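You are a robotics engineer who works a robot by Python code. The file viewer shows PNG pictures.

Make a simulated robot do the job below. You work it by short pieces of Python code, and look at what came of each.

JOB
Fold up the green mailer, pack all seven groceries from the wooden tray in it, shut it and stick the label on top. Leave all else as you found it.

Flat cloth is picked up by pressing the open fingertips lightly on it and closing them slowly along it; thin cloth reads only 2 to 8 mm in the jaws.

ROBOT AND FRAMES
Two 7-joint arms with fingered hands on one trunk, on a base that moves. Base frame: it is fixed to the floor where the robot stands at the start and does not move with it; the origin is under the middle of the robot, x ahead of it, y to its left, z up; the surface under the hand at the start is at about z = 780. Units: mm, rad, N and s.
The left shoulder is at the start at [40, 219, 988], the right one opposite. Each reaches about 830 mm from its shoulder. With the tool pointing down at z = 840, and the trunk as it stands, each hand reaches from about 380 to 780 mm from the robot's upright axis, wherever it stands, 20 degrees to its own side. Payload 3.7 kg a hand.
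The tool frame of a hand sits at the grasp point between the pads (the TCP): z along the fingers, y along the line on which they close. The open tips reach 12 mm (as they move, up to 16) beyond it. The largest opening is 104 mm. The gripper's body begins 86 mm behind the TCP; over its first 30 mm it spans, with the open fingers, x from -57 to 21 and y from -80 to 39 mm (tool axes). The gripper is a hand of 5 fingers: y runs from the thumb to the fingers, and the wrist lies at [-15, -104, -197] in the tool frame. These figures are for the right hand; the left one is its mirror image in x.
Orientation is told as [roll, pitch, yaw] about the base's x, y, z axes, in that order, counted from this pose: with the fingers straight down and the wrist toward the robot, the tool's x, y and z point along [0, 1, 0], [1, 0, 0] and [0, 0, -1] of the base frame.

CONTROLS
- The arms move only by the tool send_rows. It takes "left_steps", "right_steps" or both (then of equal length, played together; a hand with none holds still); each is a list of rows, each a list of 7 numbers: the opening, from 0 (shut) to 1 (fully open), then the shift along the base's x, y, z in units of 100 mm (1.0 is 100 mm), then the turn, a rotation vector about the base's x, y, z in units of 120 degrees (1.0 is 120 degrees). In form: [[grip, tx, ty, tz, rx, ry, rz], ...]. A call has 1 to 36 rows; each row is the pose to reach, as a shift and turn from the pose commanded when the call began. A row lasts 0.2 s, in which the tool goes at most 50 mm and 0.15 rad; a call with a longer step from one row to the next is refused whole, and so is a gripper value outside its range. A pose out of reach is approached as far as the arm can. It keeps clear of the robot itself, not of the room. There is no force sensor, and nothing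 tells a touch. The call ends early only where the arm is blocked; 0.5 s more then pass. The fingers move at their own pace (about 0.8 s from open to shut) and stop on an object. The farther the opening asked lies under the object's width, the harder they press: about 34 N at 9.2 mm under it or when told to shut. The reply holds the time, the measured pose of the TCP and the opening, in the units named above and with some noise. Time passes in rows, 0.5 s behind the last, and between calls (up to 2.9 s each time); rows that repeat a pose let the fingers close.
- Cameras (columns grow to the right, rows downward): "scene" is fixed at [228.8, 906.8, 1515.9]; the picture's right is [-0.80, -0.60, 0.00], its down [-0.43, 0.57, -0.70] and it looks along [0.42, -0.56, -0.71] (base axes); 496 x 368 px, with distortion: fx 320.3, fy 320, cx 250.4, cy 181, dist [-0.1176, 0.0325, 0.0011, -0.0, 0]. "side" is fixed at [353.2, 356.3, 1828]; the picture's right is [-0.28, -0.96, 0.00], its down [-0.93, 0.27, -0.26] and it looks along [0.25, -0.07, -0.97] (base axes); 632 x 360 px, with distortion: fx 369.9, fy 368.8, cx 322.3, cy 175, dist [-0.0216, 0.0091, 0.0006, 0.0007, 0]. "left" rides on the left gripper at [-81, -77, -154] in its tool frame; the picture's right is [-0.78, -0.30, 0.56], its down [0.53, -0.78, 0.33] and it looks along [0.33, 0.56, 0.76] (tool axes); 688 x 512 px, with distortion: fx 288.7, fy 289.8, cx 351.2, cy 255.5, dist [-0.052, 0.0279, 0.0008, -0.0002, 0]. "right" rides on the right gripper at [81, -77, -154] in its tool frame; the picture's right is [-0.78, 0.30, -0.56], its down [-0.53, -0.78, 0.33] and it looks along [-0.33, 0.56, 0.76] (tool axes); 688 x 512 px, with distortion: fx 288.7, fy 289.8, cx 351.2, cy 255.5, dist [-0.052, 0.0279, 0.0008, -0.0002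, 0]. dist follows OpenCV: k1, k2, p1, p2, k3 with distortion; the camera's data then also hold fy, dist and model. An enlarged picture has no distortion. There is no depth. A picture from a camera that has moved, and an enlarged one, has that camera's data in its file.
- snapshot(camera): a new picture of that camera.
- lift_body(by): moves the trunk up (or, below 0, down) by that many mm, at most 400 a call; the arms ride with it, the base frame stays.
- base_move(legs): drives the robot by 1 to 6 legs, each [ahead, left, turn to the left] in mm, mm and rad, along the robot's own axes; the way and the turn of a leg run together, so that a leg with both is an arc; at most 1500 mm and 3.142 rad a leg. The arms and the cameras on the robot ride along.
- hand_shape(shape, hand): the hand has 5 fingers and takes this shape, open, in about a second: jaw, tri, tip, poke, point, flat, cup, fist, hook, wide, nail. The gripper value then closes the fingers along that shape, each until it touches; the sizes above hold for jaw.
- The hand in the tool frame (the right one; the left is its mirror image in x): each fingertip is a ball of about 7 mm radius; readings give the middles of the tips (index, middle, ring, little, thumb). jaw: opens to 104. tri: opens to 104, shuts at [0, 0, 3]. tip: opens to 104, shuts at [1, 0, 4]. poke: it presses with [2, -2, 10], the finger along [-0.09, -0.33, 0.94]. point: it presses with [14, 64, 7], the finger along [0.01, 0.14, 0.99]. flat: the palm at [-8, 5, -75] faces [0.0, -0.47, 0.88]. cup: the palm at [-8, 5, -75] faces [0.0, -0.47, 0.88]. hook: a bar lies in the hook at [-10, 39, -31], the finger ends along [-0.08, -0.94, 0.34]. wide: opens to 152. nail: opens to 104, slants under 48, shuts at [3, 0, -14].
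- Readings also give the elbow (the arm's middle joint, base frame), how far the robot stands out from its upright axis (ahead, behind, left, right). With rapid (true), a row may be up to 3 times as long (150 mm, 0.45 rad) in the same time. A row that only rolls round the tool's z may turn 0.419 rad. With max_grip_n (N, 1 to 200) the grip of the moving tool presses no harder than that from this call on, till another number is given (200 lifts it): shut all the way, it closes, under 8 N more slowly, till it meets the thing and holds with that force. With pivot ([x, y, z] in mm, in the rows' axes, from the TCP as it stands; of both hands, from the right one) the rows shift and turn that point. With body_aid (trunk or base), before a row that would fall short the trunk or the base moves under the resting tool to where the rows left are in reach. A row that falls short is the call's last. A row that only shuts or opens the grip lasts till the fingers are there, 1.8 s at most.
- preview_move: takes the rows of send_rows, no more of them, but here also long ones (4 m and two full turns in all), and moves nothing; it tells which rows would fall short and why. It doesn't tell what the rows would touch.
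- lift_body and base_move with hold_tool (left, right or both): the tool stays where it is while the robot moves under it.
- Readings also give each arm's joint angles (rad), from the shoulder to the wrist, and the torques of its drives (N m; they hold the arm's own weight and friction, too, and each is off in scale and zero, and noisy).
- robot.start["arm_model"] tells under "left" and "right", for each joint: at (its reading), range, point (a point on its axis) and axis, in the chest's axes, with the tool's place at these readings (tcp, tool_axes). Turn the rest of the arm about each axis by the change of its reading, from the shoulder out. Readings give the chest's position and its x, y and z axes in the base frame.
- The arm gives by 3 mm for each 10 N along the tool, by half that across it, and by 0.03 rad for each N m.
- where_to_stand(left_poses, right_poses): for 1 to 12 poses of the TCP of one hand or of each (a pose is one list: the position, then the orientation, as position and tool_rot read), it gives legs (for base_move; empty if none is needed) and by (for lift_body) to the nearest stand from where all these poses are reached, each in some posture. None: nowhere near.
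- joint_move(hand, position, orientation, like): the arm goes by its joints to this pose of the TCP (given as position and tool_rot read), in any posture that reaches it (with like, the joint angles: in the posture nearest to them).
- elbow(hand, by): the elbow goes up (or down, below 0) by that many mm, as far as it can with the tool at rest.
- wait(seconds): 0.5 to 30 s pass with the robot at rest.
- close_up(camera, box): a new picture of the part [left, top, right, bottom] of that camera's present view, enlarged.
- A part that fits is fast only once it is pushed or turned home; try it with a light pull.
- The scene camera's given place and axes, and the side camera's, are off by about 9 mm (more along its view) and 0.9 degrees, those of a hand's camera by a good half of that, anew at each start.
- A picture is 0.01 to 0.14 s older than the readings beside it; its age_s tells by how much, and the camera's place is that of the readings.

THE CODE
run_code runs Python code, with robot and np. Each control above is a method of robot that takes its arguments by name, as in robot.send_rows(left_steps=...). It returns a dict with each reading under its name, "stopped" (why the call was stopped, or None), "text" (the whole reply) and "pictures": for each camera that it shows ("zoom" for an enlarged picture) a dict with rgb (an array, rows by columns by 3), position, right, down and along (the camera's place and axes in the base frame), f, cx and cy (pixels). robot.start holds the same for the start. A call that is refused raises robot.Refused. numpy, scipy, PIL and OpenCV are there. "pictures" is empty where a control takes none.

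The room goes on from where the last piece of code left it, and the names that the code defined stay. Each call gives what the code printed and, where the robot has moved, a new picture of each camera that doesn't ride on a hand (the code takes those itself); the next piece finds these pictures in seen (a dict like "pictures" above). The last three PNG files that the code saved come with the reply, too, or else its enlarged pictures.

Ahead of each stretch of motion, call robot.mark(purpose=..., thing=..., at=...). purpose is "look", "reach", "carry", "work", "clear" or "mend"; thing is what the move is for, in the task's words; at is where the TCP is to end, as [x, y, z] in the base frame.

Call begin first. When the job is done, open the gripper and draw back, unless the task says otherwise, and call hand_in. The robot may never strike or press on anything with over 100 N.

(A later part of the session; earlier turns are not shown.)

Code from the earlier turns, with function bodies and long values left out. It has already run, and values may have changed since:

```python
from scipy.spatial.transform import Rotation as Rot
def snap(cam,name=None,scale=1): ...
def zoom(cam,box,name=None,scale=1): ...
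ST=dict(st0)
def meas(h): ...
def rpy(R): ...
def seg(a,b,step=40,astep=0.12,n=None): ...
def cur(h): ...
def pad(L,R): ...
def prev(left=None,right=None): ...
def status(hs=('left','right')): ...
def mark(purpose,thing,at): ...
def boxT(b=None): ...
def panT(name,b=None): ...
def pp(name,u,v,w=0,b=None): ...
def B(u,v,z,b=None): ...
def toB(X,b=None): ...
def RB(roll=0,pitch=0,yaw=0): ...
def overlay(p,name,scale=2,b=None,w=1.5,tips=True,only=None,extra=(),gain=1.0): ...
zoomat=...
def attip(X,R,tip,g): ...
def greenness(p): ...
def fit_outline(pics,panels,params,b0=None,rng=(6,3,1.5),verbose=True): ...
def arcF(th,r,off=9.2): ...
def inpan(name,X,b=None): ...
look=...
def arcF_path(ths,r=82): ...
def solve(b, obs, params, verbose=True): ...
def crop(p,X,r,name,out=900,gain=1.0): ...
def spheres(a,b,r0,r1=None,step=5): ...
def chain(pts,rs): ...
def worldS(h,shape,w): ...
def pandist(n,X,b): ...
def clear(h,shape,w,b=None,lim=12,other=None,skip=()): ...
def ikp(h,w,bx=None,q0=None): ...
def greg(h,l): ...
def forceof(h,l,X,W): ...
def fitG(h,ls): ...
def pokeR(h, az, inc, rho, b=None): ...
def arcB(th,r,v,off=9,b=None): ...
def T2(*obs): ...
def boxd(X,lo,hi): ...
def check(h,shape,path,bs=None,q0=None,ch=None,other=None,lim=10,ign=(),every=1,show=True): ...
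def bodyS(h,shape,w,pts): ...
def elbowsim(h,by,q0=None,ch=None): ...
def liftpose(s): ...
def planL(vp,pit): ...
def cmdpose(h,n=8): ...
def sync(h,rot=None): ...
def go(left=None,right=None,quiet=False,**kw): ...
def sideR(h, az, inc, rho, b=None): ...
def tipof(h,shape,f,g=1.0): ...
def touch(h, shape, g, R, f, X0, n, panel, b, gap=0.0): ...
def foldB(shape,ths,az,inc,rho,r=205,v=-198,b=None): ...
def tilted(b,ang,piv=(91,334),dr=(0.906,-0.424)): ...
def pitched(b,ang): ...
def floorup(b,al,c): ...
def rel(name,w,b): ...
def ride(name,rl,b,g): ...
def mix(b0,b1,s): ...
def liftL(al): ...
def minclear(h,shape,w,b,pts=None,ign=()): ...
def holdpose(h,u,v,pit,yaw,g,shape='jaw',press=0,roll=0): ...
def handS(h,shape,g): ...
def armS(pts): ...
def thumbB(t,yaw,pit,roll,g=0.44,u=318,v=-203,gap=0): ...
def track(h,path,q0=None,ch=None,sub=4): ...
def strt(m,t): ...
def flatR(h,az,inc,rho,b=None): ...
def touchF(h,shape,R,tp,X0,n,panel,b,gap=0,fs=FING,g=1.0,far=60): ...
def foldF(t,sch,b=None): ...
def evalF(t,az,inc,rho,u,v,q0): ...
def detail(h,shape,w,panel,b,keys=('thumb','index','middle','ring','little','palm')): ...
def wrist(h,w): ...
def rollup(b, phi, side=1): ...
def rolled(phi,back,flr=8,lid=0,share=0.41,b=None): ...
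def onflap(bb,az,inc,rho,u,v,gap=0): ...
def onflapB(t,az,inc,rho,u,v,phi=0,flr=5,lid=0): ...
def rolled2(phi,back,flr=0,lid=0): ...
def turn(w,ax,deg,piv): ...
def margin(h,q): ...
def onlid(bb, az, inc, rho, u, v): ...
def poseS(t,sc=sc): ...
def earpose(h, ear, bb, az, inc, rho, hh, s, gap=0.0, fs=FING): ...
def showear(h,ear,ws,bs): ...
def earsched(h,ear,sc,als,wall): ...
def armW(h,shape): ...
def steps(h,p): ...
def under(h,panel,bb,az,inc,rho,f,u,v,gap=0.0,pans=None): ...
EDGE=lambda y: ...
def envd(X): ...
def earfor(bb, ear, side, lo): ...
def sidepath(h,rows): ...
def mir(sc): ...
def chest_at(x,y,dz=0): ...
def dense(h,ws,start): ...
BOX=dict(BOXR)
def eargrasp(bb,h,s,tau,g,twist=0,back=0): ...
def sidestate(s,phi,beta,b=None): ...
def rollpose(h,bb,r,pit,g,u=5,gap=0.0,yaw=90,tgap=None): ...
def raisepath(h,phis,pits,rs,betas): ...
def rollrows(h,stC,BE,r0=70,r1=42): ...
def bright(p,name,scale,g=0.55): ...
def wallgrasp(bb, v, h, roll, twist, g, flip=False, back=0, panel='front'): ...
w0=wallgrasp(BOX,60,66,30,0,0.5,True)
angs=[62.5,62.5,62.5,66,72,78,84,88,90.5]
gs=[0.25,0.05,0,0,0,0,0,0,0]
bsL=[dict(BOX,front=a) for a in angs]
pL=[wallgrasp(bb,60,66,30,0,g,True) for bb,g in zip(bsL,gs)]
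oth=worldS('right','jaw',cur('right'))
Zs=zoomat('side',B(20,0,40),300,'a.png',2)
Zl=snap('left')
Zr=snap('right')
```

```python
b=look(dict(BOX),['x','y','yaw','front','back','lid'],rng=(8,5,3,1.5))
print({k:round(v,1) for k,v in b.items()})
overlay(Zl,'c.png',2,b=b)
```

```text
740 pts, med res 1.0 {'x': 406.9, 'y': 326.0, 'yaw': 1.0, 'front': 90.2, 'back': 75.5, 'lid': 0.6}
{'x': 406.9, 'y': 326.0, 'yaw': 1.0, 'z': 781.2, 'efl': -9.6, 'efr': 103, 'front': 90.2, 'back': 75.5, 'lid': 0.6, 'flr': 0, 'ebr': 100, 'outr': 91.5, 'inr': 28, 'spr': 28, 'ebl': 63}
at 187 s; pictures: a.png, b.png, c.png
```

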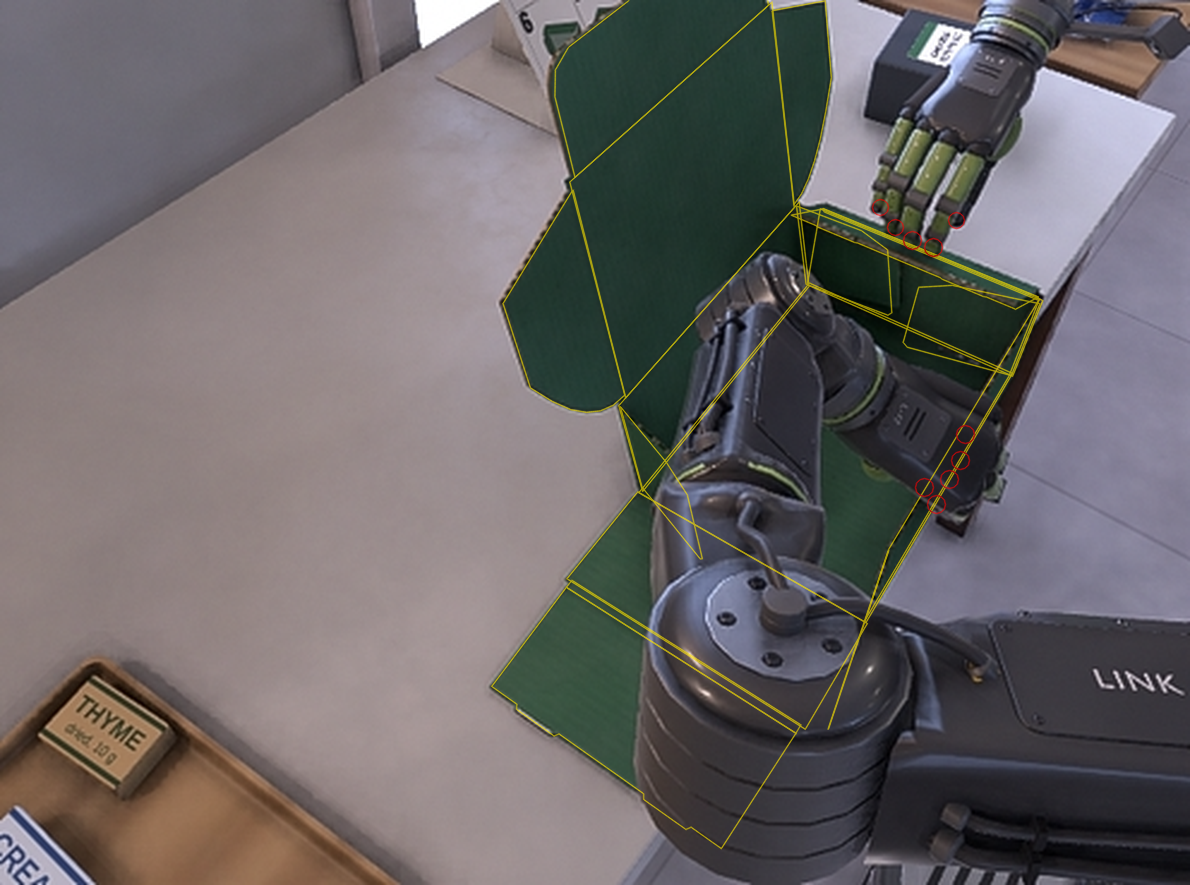

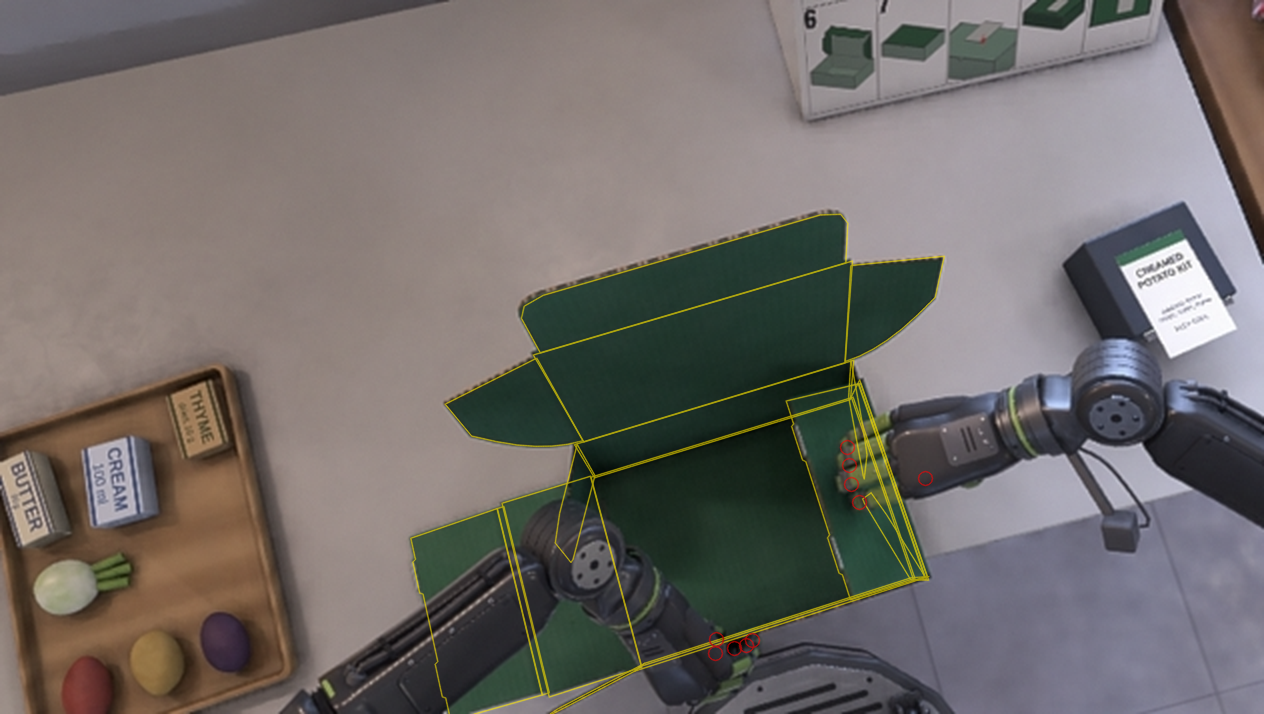

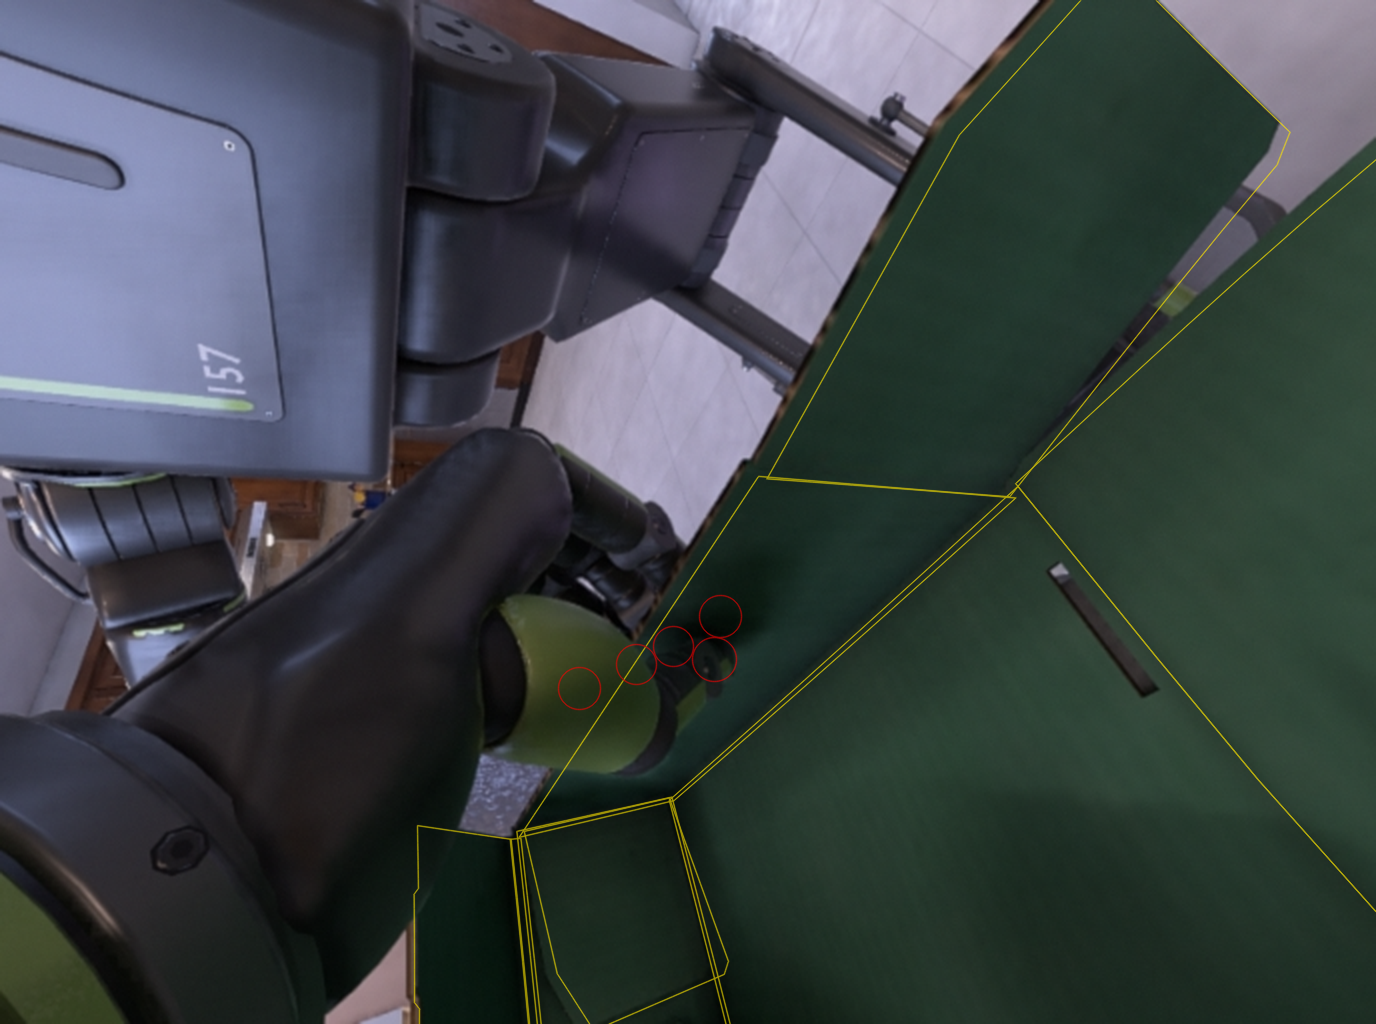

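```python
BOX.update(x=406.9,y=326.0,yaw=1.0,front=90.2,back=75.5,lid=0.6,ebr=94,efr=95)
BE=dict(BOX,back=88,front=88.5)
stD=[(90.5,57),(90.5,66),(90.5,76),(90,88),(90,100),(90,115),(90,130),(90,145),(90,160),(90,172),(90,180)]
wsD,bsD=rollrows('right',stD,BE)
print(cur('right')[0],rpy(cur('right')[1]),cur('right')[2])
for w,s in zip(wsD,stD): print(s,w[0].round(1),np.degrees(rpy(w[1])).round(0),round(w[2],2))
oth=worldS('left','jaw',cur('left'))
tr=check('right','jaw',wsD,bsD,other=oth,ign=('inr',))
print(ST['right_joint torques'] if 'right_joint torques' in ST else [k for k in ST.keys()])
```

```text
[398.74922371 196.61020169 913.52099445] [-1.11022302e-16 -3.03250958e-01  1.55857902e+00] 0.55
(90.5, 57) [403.1 199.2 913.1] [  0. -17.  91.] 0.55
(90.5, 66) [403.1 201.4 904.2] [ -0. -16.  91.] 0.6
(90.5, 76) [403.1 202.4 894.1] [  0. -15.  91.] 0.65
(90, 88) [403.  207.8 884.7] [  0. -14.  91.] 0.56
(90, 100) [403.  208.1 874. ] [  0. -11.  91.] 0.54
(90, 115) [403.  206.2 862.7] [ 0. -8. 91.] 0.5
(90, 130) [403.  203.3 853.6] [ 0. -4. 91.] 0.43
(90, 145) [403.1 198.9 845.1] [-0. -3. 91.] 0.34
(90, 160) [403.2 193.6 839.4] [ 0. -2. 91.] 0.24
(90, 172) [403.3 189.  836.9] [ 0. -1. 91.] 0.16
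(90, 180) [403.3 186.2 836.2] [ 0.  0. 91.] 0.1
right 11 rows; maxerr 0.0 margin [1.68 1.29 1.16 0.71 0.71 0.93 2.02] elbow z min 1038 end q [ 1.28  0.9  -1.41  1.8   1.84 -1.07 -0.83] 
    [((-3.9, 10), ('index', 'efr')), ((-2.6, 10), ('middle', 'ebr')), ((-0.7, 10), ('ring', 'ebr')), ((0.0, 4), ('thumb', 'outr')), ((1.5, 3), ('thumb', 'spr')), ((1.8, 10), ('little', 'ebr')), ((4.2, 10), ('middle', 'efr')), ((6.9, 10), ('index', 'outr')), ((7.0, 10), ('middle', 'outr')), ((8.0, 10), ('ring', 'outr')), ((9.5, 10), ('little', 'outr'))]
[11.46, 2.12, 5.6, 1.63, 0.67, 0.25, 0.06]
at 187 s; pictures: none, as the robot has not moved
```

```python
wsD=[(w[0]+np.array([-2.,0,0]),w[1],w[2]) for w in wsD]
Lw=cur('left'); rl=rel('front',Lw,BOX); Lw2=ride('front',rl,dict(BOX,front=88.3),0)
pR=[wsD[1],seg(wsD[1],wsD[2],n=2)[0],wsD[2],seg(wsD[2],wsD[3],n=2)[0],wsD[3]]
pR=[(w[0],w[1],0.57) for w in pR]
mark('work','green mailer right inner wall',pR[-1][0])
go(left=seg(Lw,Lw2,n=2),right=pR)
b=look(dict(BOX,front=88.3,spr=44,inr=44),['x','y','yaw','front','back','lid'],rng=(8,5,3,1.5))
print({k:round(v,1) for k,v in b.items()})
Z=zoomat('scene',B(20,-130,850),90,'a.png',2)
Z2=zoomat('left',B(30,-130,850),130,'c.png',1.6)
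```

```text
left meas [307.1 385.9 849.5] meas-cmd [ 0.8  0.3 -0.2] rot err [-0.002  0.002 -0.004] w 1.9 q [ 1.65  0.66 -1.9   1.84  2.38 -1.23 -2.43] elbow [278.9, 720.5, 1115.4]
right meas [401.  208.7 887.5] meas-cmd [0.  0.9 2.8] rot err [ 0.009 -0.001 -0.004] w 58.9 q [ 1.21  0.95 -1.26  1.81  2.07 -1.02 -0.96] elbow [203.0, -142.1, 1039.7]
633 pts, med res 0.75 {'x': 407.2, 'y': 328.4, 'yaw': 1.7, 'front': 88.9, 'back': 76.9, 'lid': 0.6}
{'x': 407.2, 'y': 328.4, 'yaw': 1.7, 'z': 781.2, 'efl': -9.6, 'efr': 95, 'front': 88.9, 'back': 76.9, 'lid': 0.6, 'flr': 0, 'ebr': 94, 'outr': 91.5, 'inr': 44, 'spr': 44, 'ebl': 63}
at 188 s; pictures: scene, side, b.png, a.png, c.png
```

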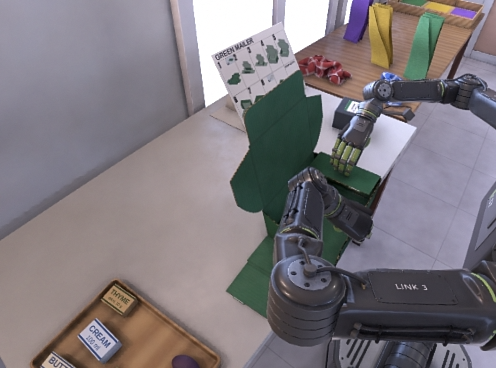

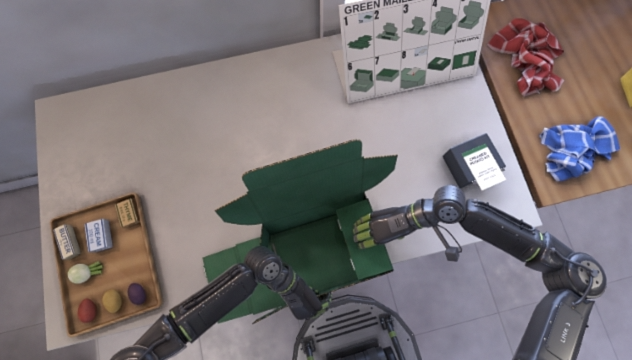

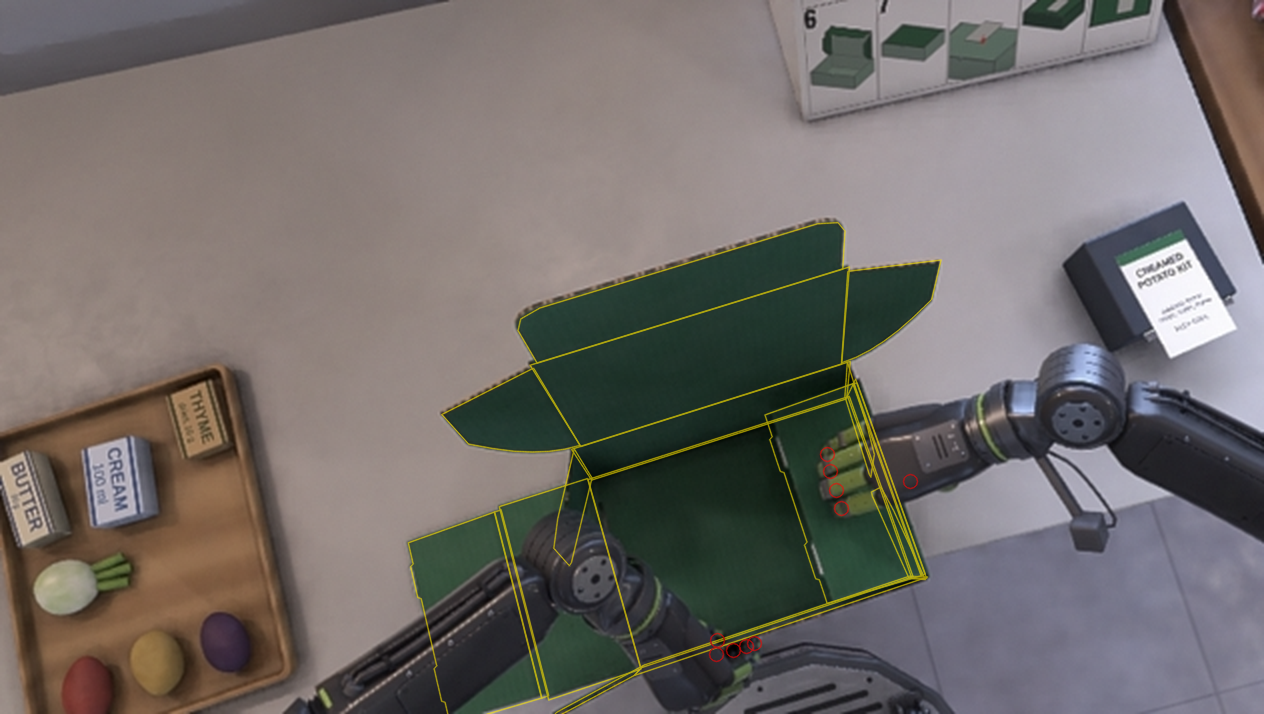

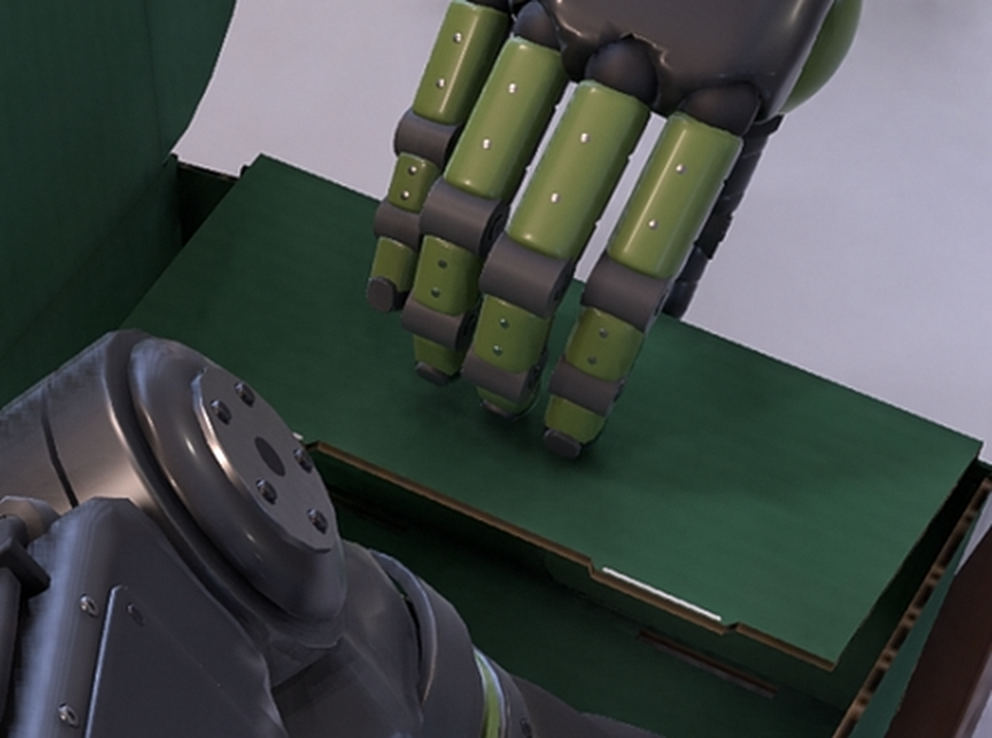

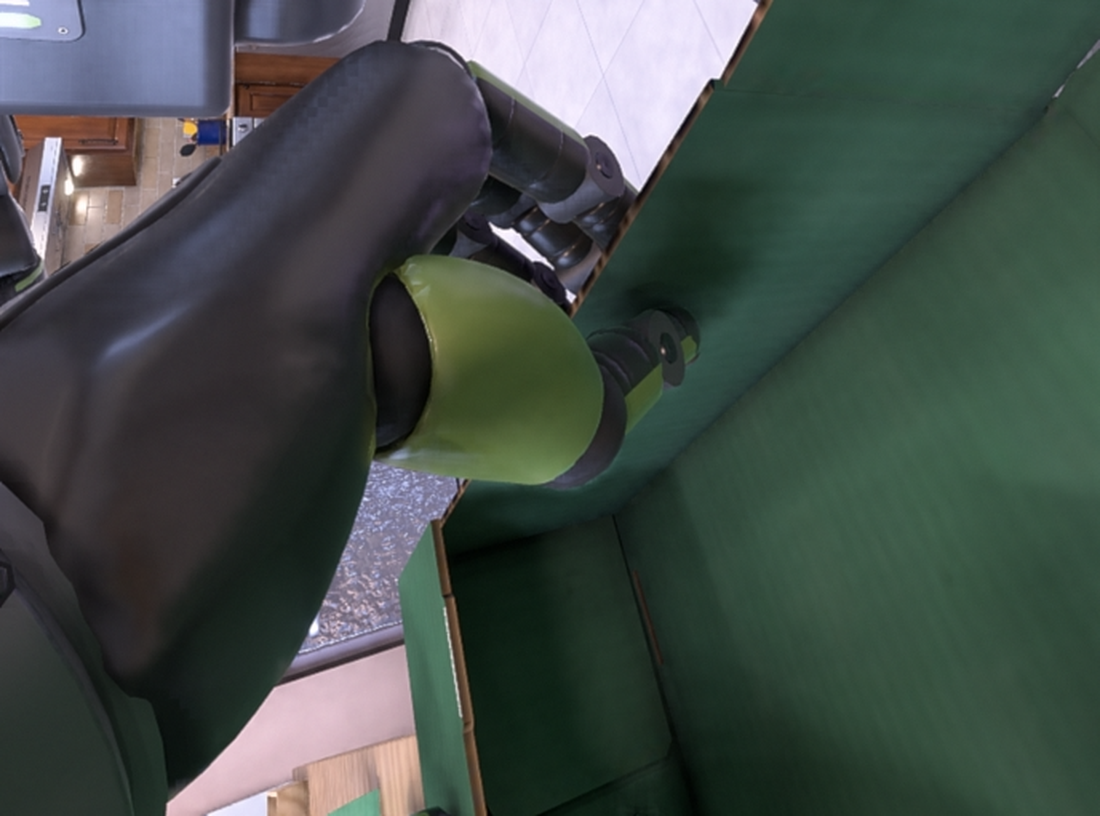

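```python
BOX.update(b)
Z2=zoom('left',[200,360,400,510],'a.png',1.5); bright(Z2,'a.png',1.5)
overlay(Z2,'b.png',1.5,b=b,only=['ebr','efr','inr','outr','floor'])
Z3=zoomat('right',B(90,-140,870),70,'c.png',1.5); bright(Z3,'c.png',1.5)
```

```text
at 188 s; pictures: a.png, b.png, c.png
```

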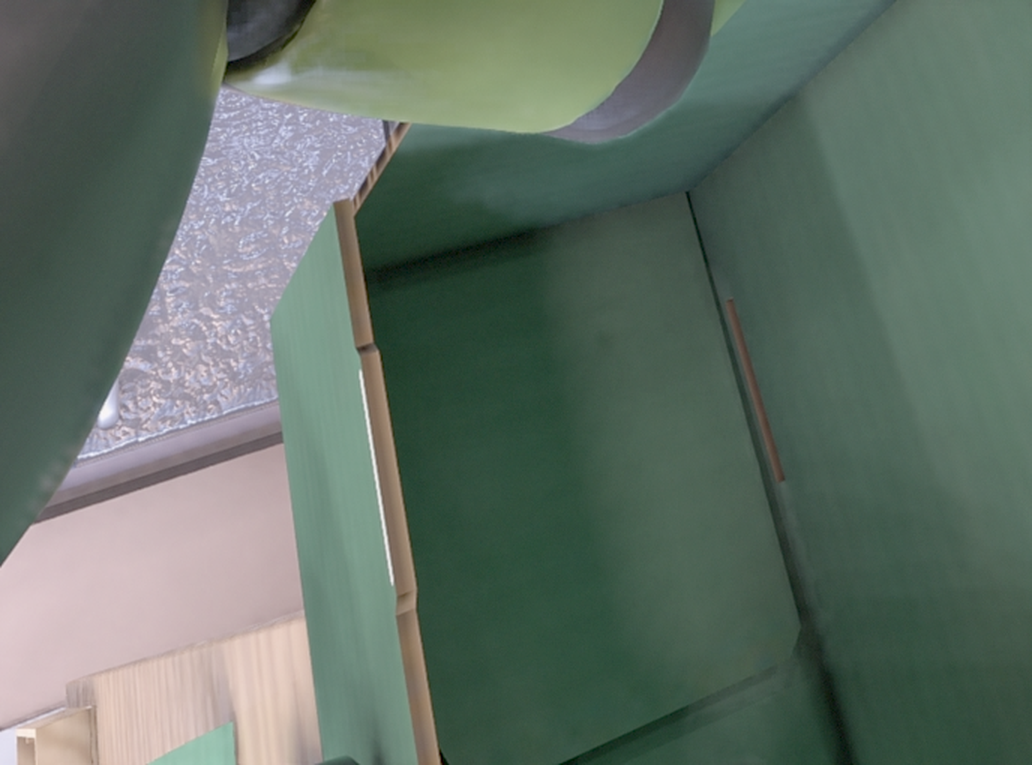

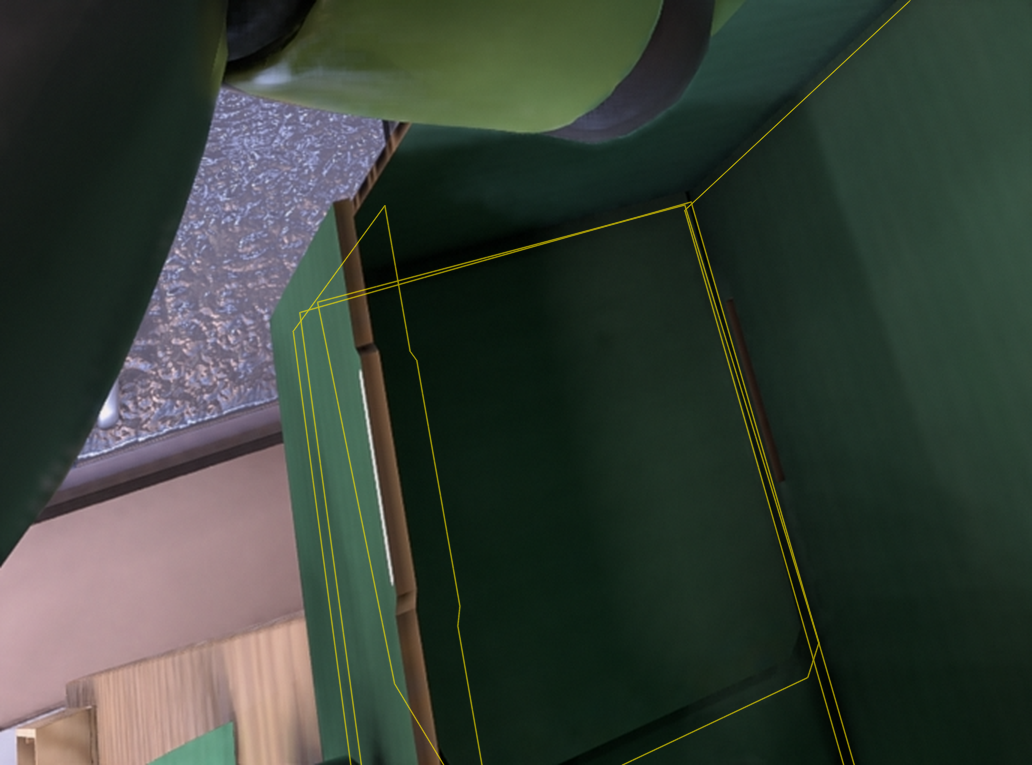

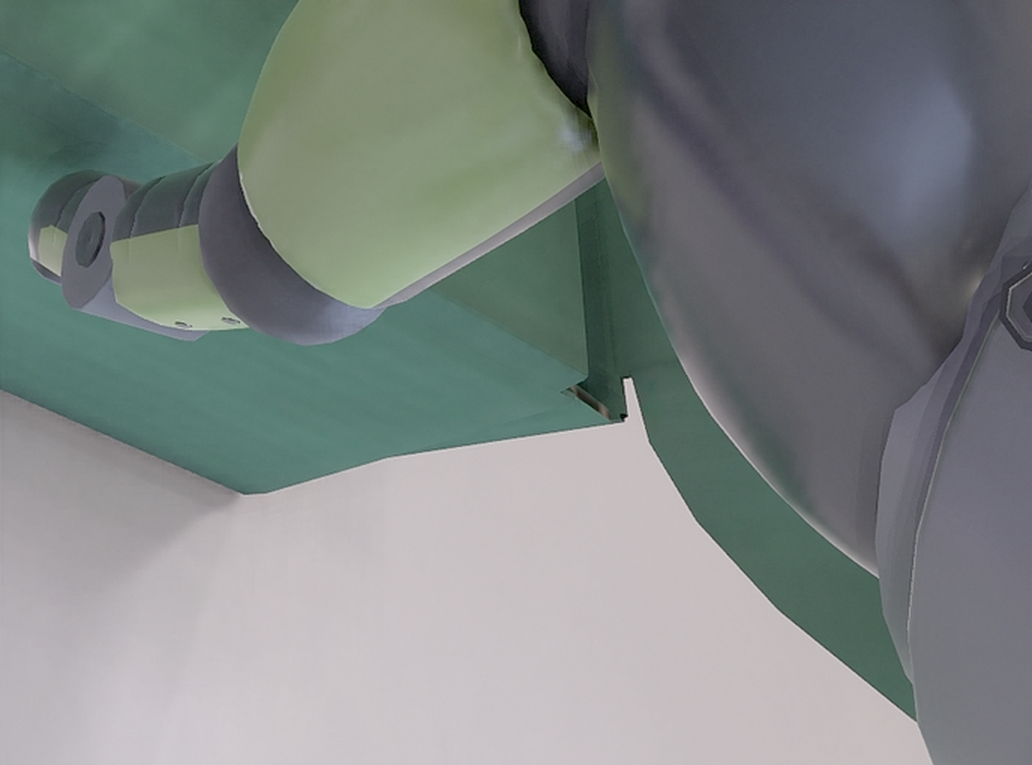

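```python
BE=dict(BOX,back=88,front=88.5)
wsD,bsD=rollrows('right',stD,BE); wsD=[(w[0]+np.array([-2.,0,0]),w[1],w[2]) for w in wsD]
pR=[wsD[4],seg(wsD[4],wsD[5],n=2)[0],wsD[5]]
pR=[(w[0]+np.array([0,0,1.]),w[1],g) for w,g in zip(pR,(0.57,0.54,0.52))]
mark('work','green mailer right inner wall',pR[-1][0])
go(right=pR); status(['left'])
b=look(dict(BOX,spr=55,inr=55),['x','y','yaw','front','back','lid'],rng=(8,5,3,1.5))
print({k:round(v,1) for k,v in b.items()})
Z=zoomat('scene',B(20,-130,850),90,'a.png',2)
Z2=zoom('left',[200,360,400,510],'c.png',1.5); overlay(Z2,'c.png',1.5,b=b,only=['ebr','efr','inr','outr','floor'])
```

```text
right meas [403.1 212.4 880.7] meas-cmd [ 0.4  3.9 17. ] rot err [ 0.043 -0.004  0.004] w 53.8 q [ 1.25  0.91 -1.3   1.8   2.   -1.05 -0.9 ] elbow [212.8, -134.7, 1043.1]
left meas [306.6 385.9 849.3] meas-cmd [ 0.3  0.3 -0.4] rot err [-0.001 -0.002 -0.004] w 1.4 q [ 1.64  0.66 -1.91  1.83  2.38 -1.23 -2.44] elbow [278.7, 720.7, 1112.8]
614 pts, med res 0.61 {'x': 407.2, 'y': 328.4, 'yaw': 1.7, 'front': 89.0, 'back': 77.5, 'lid': 0.5}
{'x': 407.2, 'y': 328.4, 'yaw': 1.7, 'z': 781.2, 'efl': -9.6, 'efr': 95, 'front': 89.0, 'back': 77.5, 'lid': 0.5, 'flr': 0, 'ebr': 94, 'outr': 91.5, 'inr': 55, 'spr': 55, 'ebl': 63}
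at 190 s; pictures: scene, side, b.png, a.png, c.png
```

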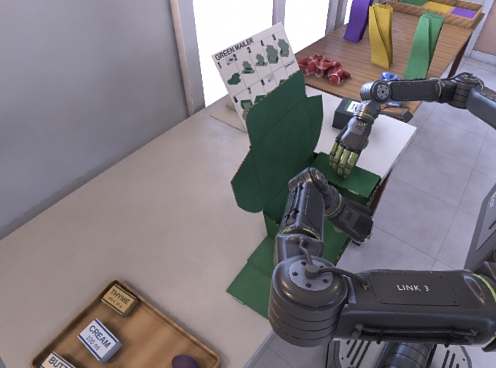

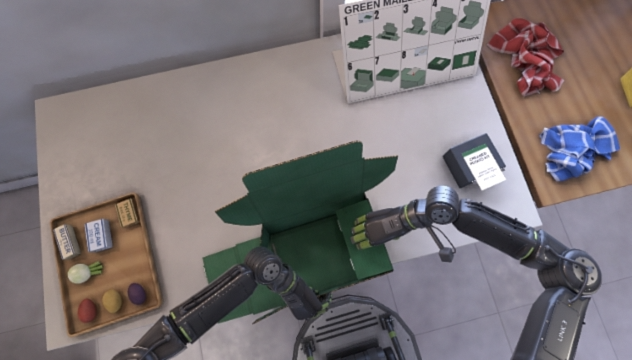

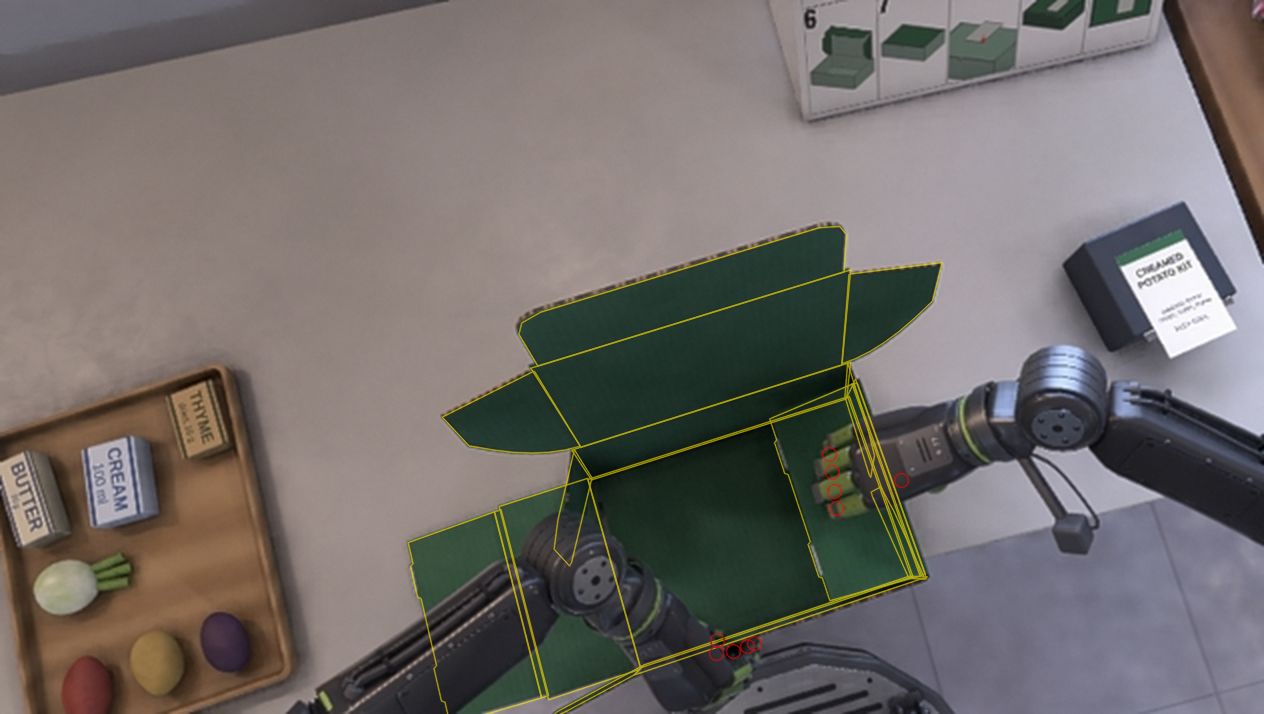

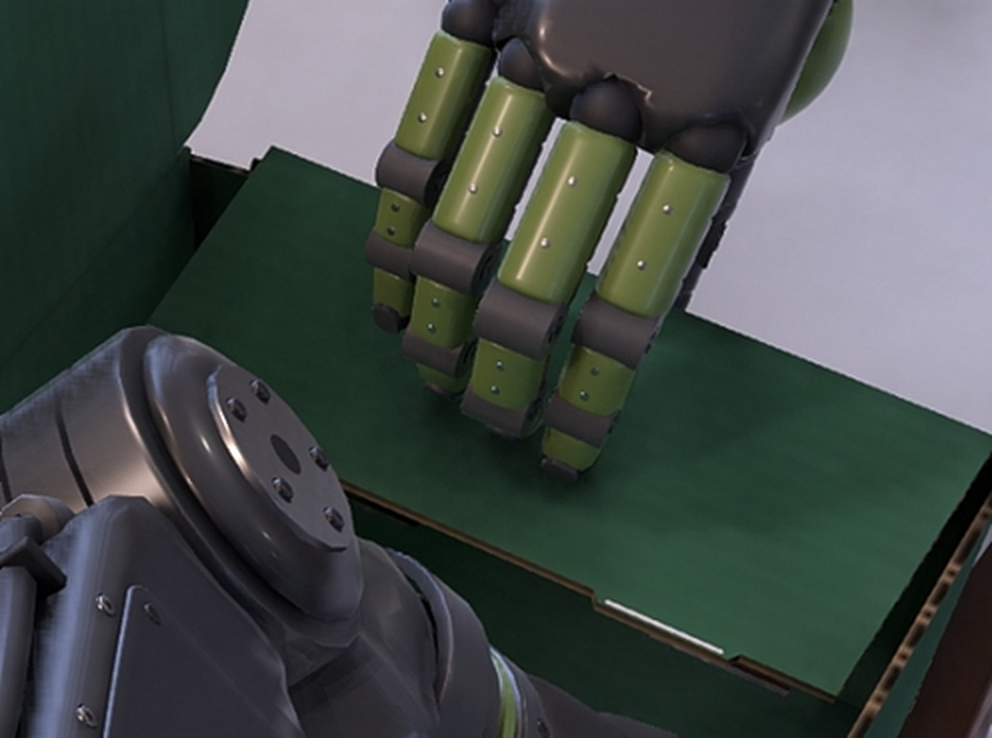

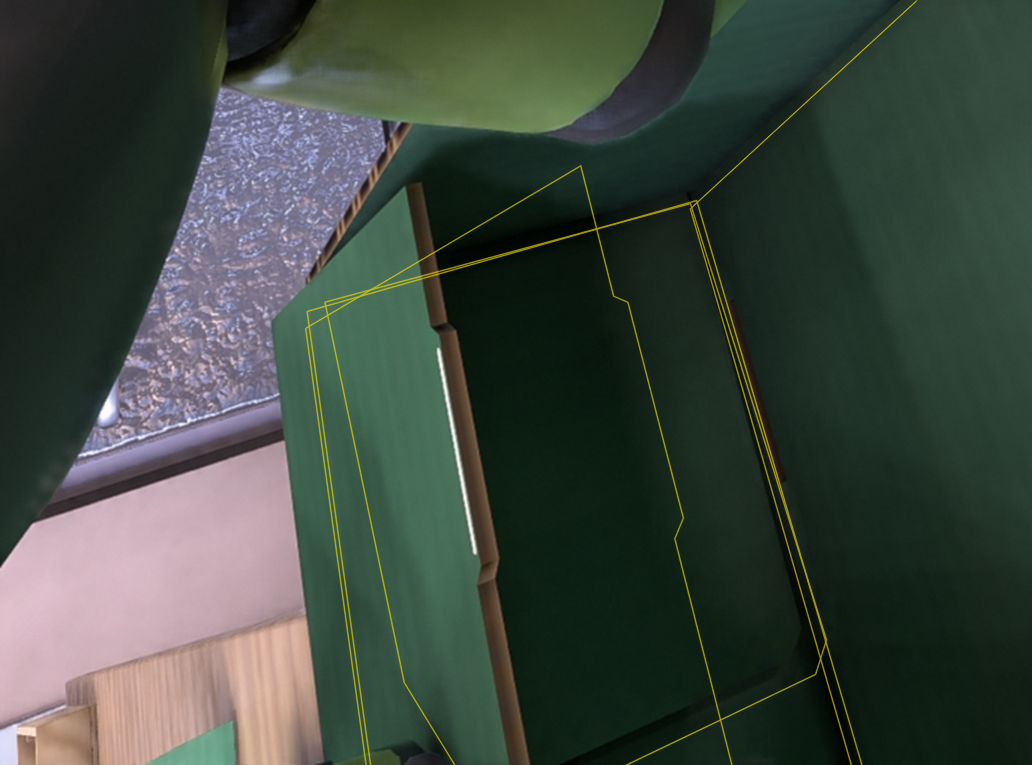

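```python
BOX.update(b); BOX.update(spr=30,inr=67,outr=90.5,ebl=65)
overlay(Zs,'a.png',2,b=BOX)
oth=worldS('right','jaw',(*meas('right'),0.52))
q0=np.array(ST['left_joint angles'])
for al in (70,90,105,116,130):
  for tau in (24,35):
    ws=[];bs=[]
    for th in (77.5,84,91):
        bb=dict(BOX,back=th,ebl=al); bs.append(bb); ws.append(eargrasp(bb,58,68,tau,0))
    p=seg(cur('left'),ws[0],40,0.12)
    tr=track('left',p+ws)
    print(al,tau,ws[-1][0].round(0),np.degrees(rpy(ws[-1][1])).round(0))
    check('left','jaw',ws,bs,q0=tr[-3][0],other=oth,ign=('ebl',))
```

```text
70 24 [433. 493. 841.] [  25.    0. -108.]
left 3 rows; maxerr 0.0 margin [1.17 1.27 0.43 0.66 0.38 1.1  1.33] elbow z min 1138 end q [ 1.8   0.99 -2.14  1.85  2.28 -0.61 -1.67] 
    []
70 35 [433. 493. 841.] [  36.    0. -108.]
left 3 rows; maxerr 0.0 margin [1.22 1.38 0.44 0.56 0.45 1.29 1.23] elbow z min 1124 end q [ 1.75  1.09 -2.12  1.96  2.19 -0.44 -1.77] 
    []
90 24 [430. 469. 841.] [ 25.   0. -88.]
left 3 rows; maxerr 0.0 margin [0.88 1.2  0.03 0.47 0.57 1.48 1.87] elbow z min 1183 end q [ 2.09  0.8  -2.54  2.04  1.63 -0.15 -0.62] 
    []
90 35 [429. 469. 840.] [ 36.   0. -88.]
left 3 rows; maxerr 0.0 margin [0.89 1.21 0.08 0.36 0.81 1.66 2.01] elbow z min 1134 end q [ 1.79  1.02 -2.2   2.16  0.81 -0.35 -0.12] 
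    []
105 24 [432. 451. 841.] [ 25.  -0. -73.]
left 3 rows; maxerr 0.0 margin [0.81 0.99 0.02 0.39 0.83 1.55 2.49] elbow z min 1170 end q [ 1.92  0.83 -2.3   2.13  0.78 -0.46  0.39] 
    []
105 35 [432. 451. 840.] [ 36.  -0. -73.]
left 3 rows; maxerr 0.0 margin [0.95 1.14 0.22 0.28 1.77 1.33 2.52] elbow z min 1130 end q [ 1.74  0.89 -2.14  2.23  0.42 -0.68  0.49] 
    []
116 24 [437. 439. 841.] [ 25.  -0. -62.]
left 3 rows; maxerr 0.0 margin [0.79 0.88 0.   0.36 1.42 1.37 2.2 ] elbow z min 1181 end q [ 1.93  0.71 -2.31  2.15  0.59 -0.63  0.8 ] 
    []
116 35 [437. 438. 841.] [ 36.  -0. -62.]
left 3 rows; maxerr 0.0 margin [1.04 1.08 0.36 0.28 1.92 1.09 2.25] elbow z min 1135 end q [ 1.74  0.75 -2.14  2.23  0.38 -0.92  0.75] 
    []
130 24 [447. 425. 841.] [ 25.  -1. -48.]
left 3 rows; maxerr 0.0 margin [0.89 0.86 0.18 0.39 1.65 1.16 1.88] elbow z min 1194 end q [ 1.94  0.55 -2.31  2.13  0.59 -0.84  1.12] 
    [((9.6, 2), ('little', 'lid'))]
130 35 [447. 425. 841.] [ 36.  -1. -48.]
left 3 rows; maxerr 0.0 margin [1.1  0.95 0.41 0.34 1.94 0.85 1.99] elbow z min 1148 end q [ 1.76  0.55 -2.15  2.17  0.46 -1.16  1.01] 
    []
at 190 s; pictures: a.png
```

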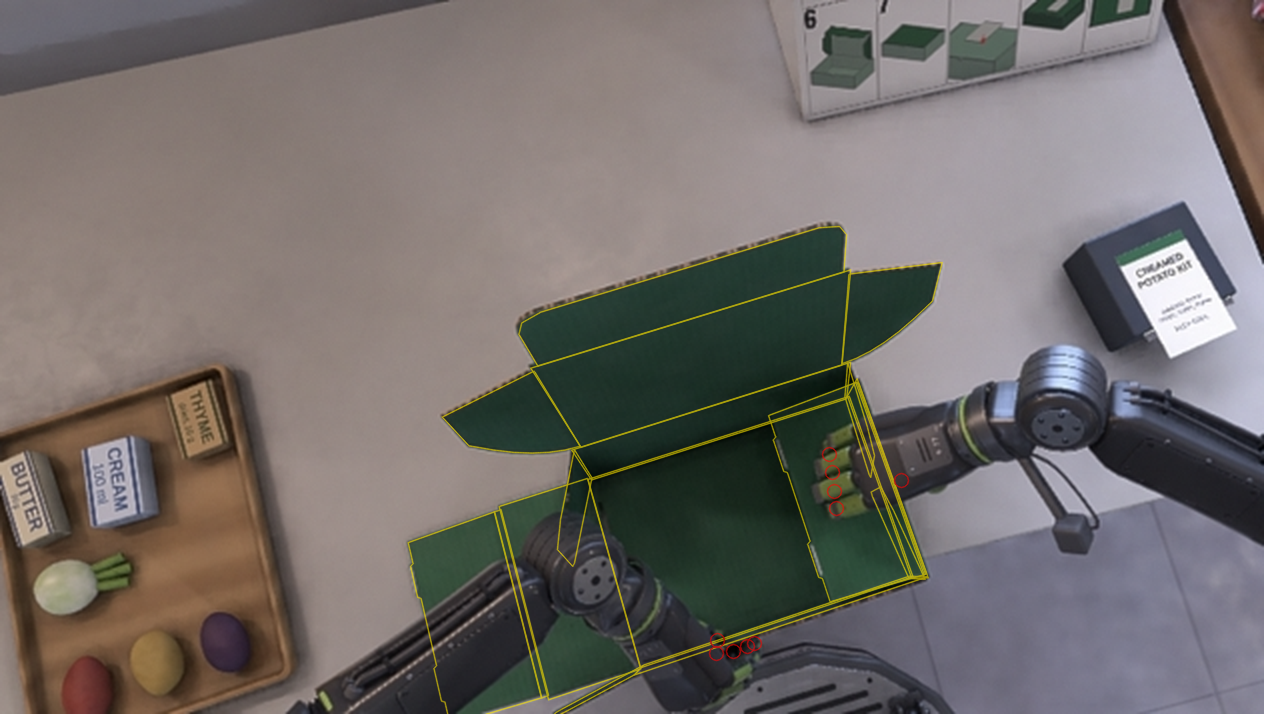

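```python
Rw=cur('right'); R1_=(Rw[0]+np.array([0,7,2.]),Rw[1],Rw[2])
mark('work','green mailer right side wall',R1_[0])
go(right=seg(Rw,R1_,n=2)); status(['left'])
b=look(dict(BOX),['x','y','yaw','front','back','lid'],rng=(8,5,3,1.5))
print({k:round(v,1) for k,v in b.items()})
Z=zoomat('scene',B(-60,-130,850),60,'a.png',2)
Z3=zoomat('right',B(-96,-140,850),70,'c.png',1.5); bright(Z3,'c.png',1.5)
```

```text
right meas [401.7 215.9 881. ] meas-cmd [-1.   0.4 15.3] rot err [ 0.041 -0.002  0.001] w 54.2 q [ 1.26  0.89 -1.3   1.8   1.99 -1.05 -0.88] elbow [213.1, -128.7, 1041.1]
left meas [306.6 385.8 849.3] meas-cmd [ 0.3  0.2 -0.4] rot err [ 0.    -0.001 -0.005] w 1.4 q [ 1.64  0.66 -1.91  1.83  2.38 -1.23 -2.44] elbow [277.1, 723.5, 1115.2]
648 pts, med res 0.89 {'x': 407.2, 'y': 328.2, 'yaw': 1.7, 'front': 88.5, 'back': 77.4, 'lid': 0.7}
{'x': 407.2, 'y': 328.2, 'yaw': 1.7, 'z': 781.2, 'efl': -9.6, 'efr': 95, 'front': 88.5, 'back': 77.4, 'lid': 0.7, 'flr': 0, 'ebr': 94, 'outr': 90.5, 'inr': 67, 'spr': 30, 'ebl': 65}
at 190 s; pictures: scene, side, b.png, a.png, c.png
```

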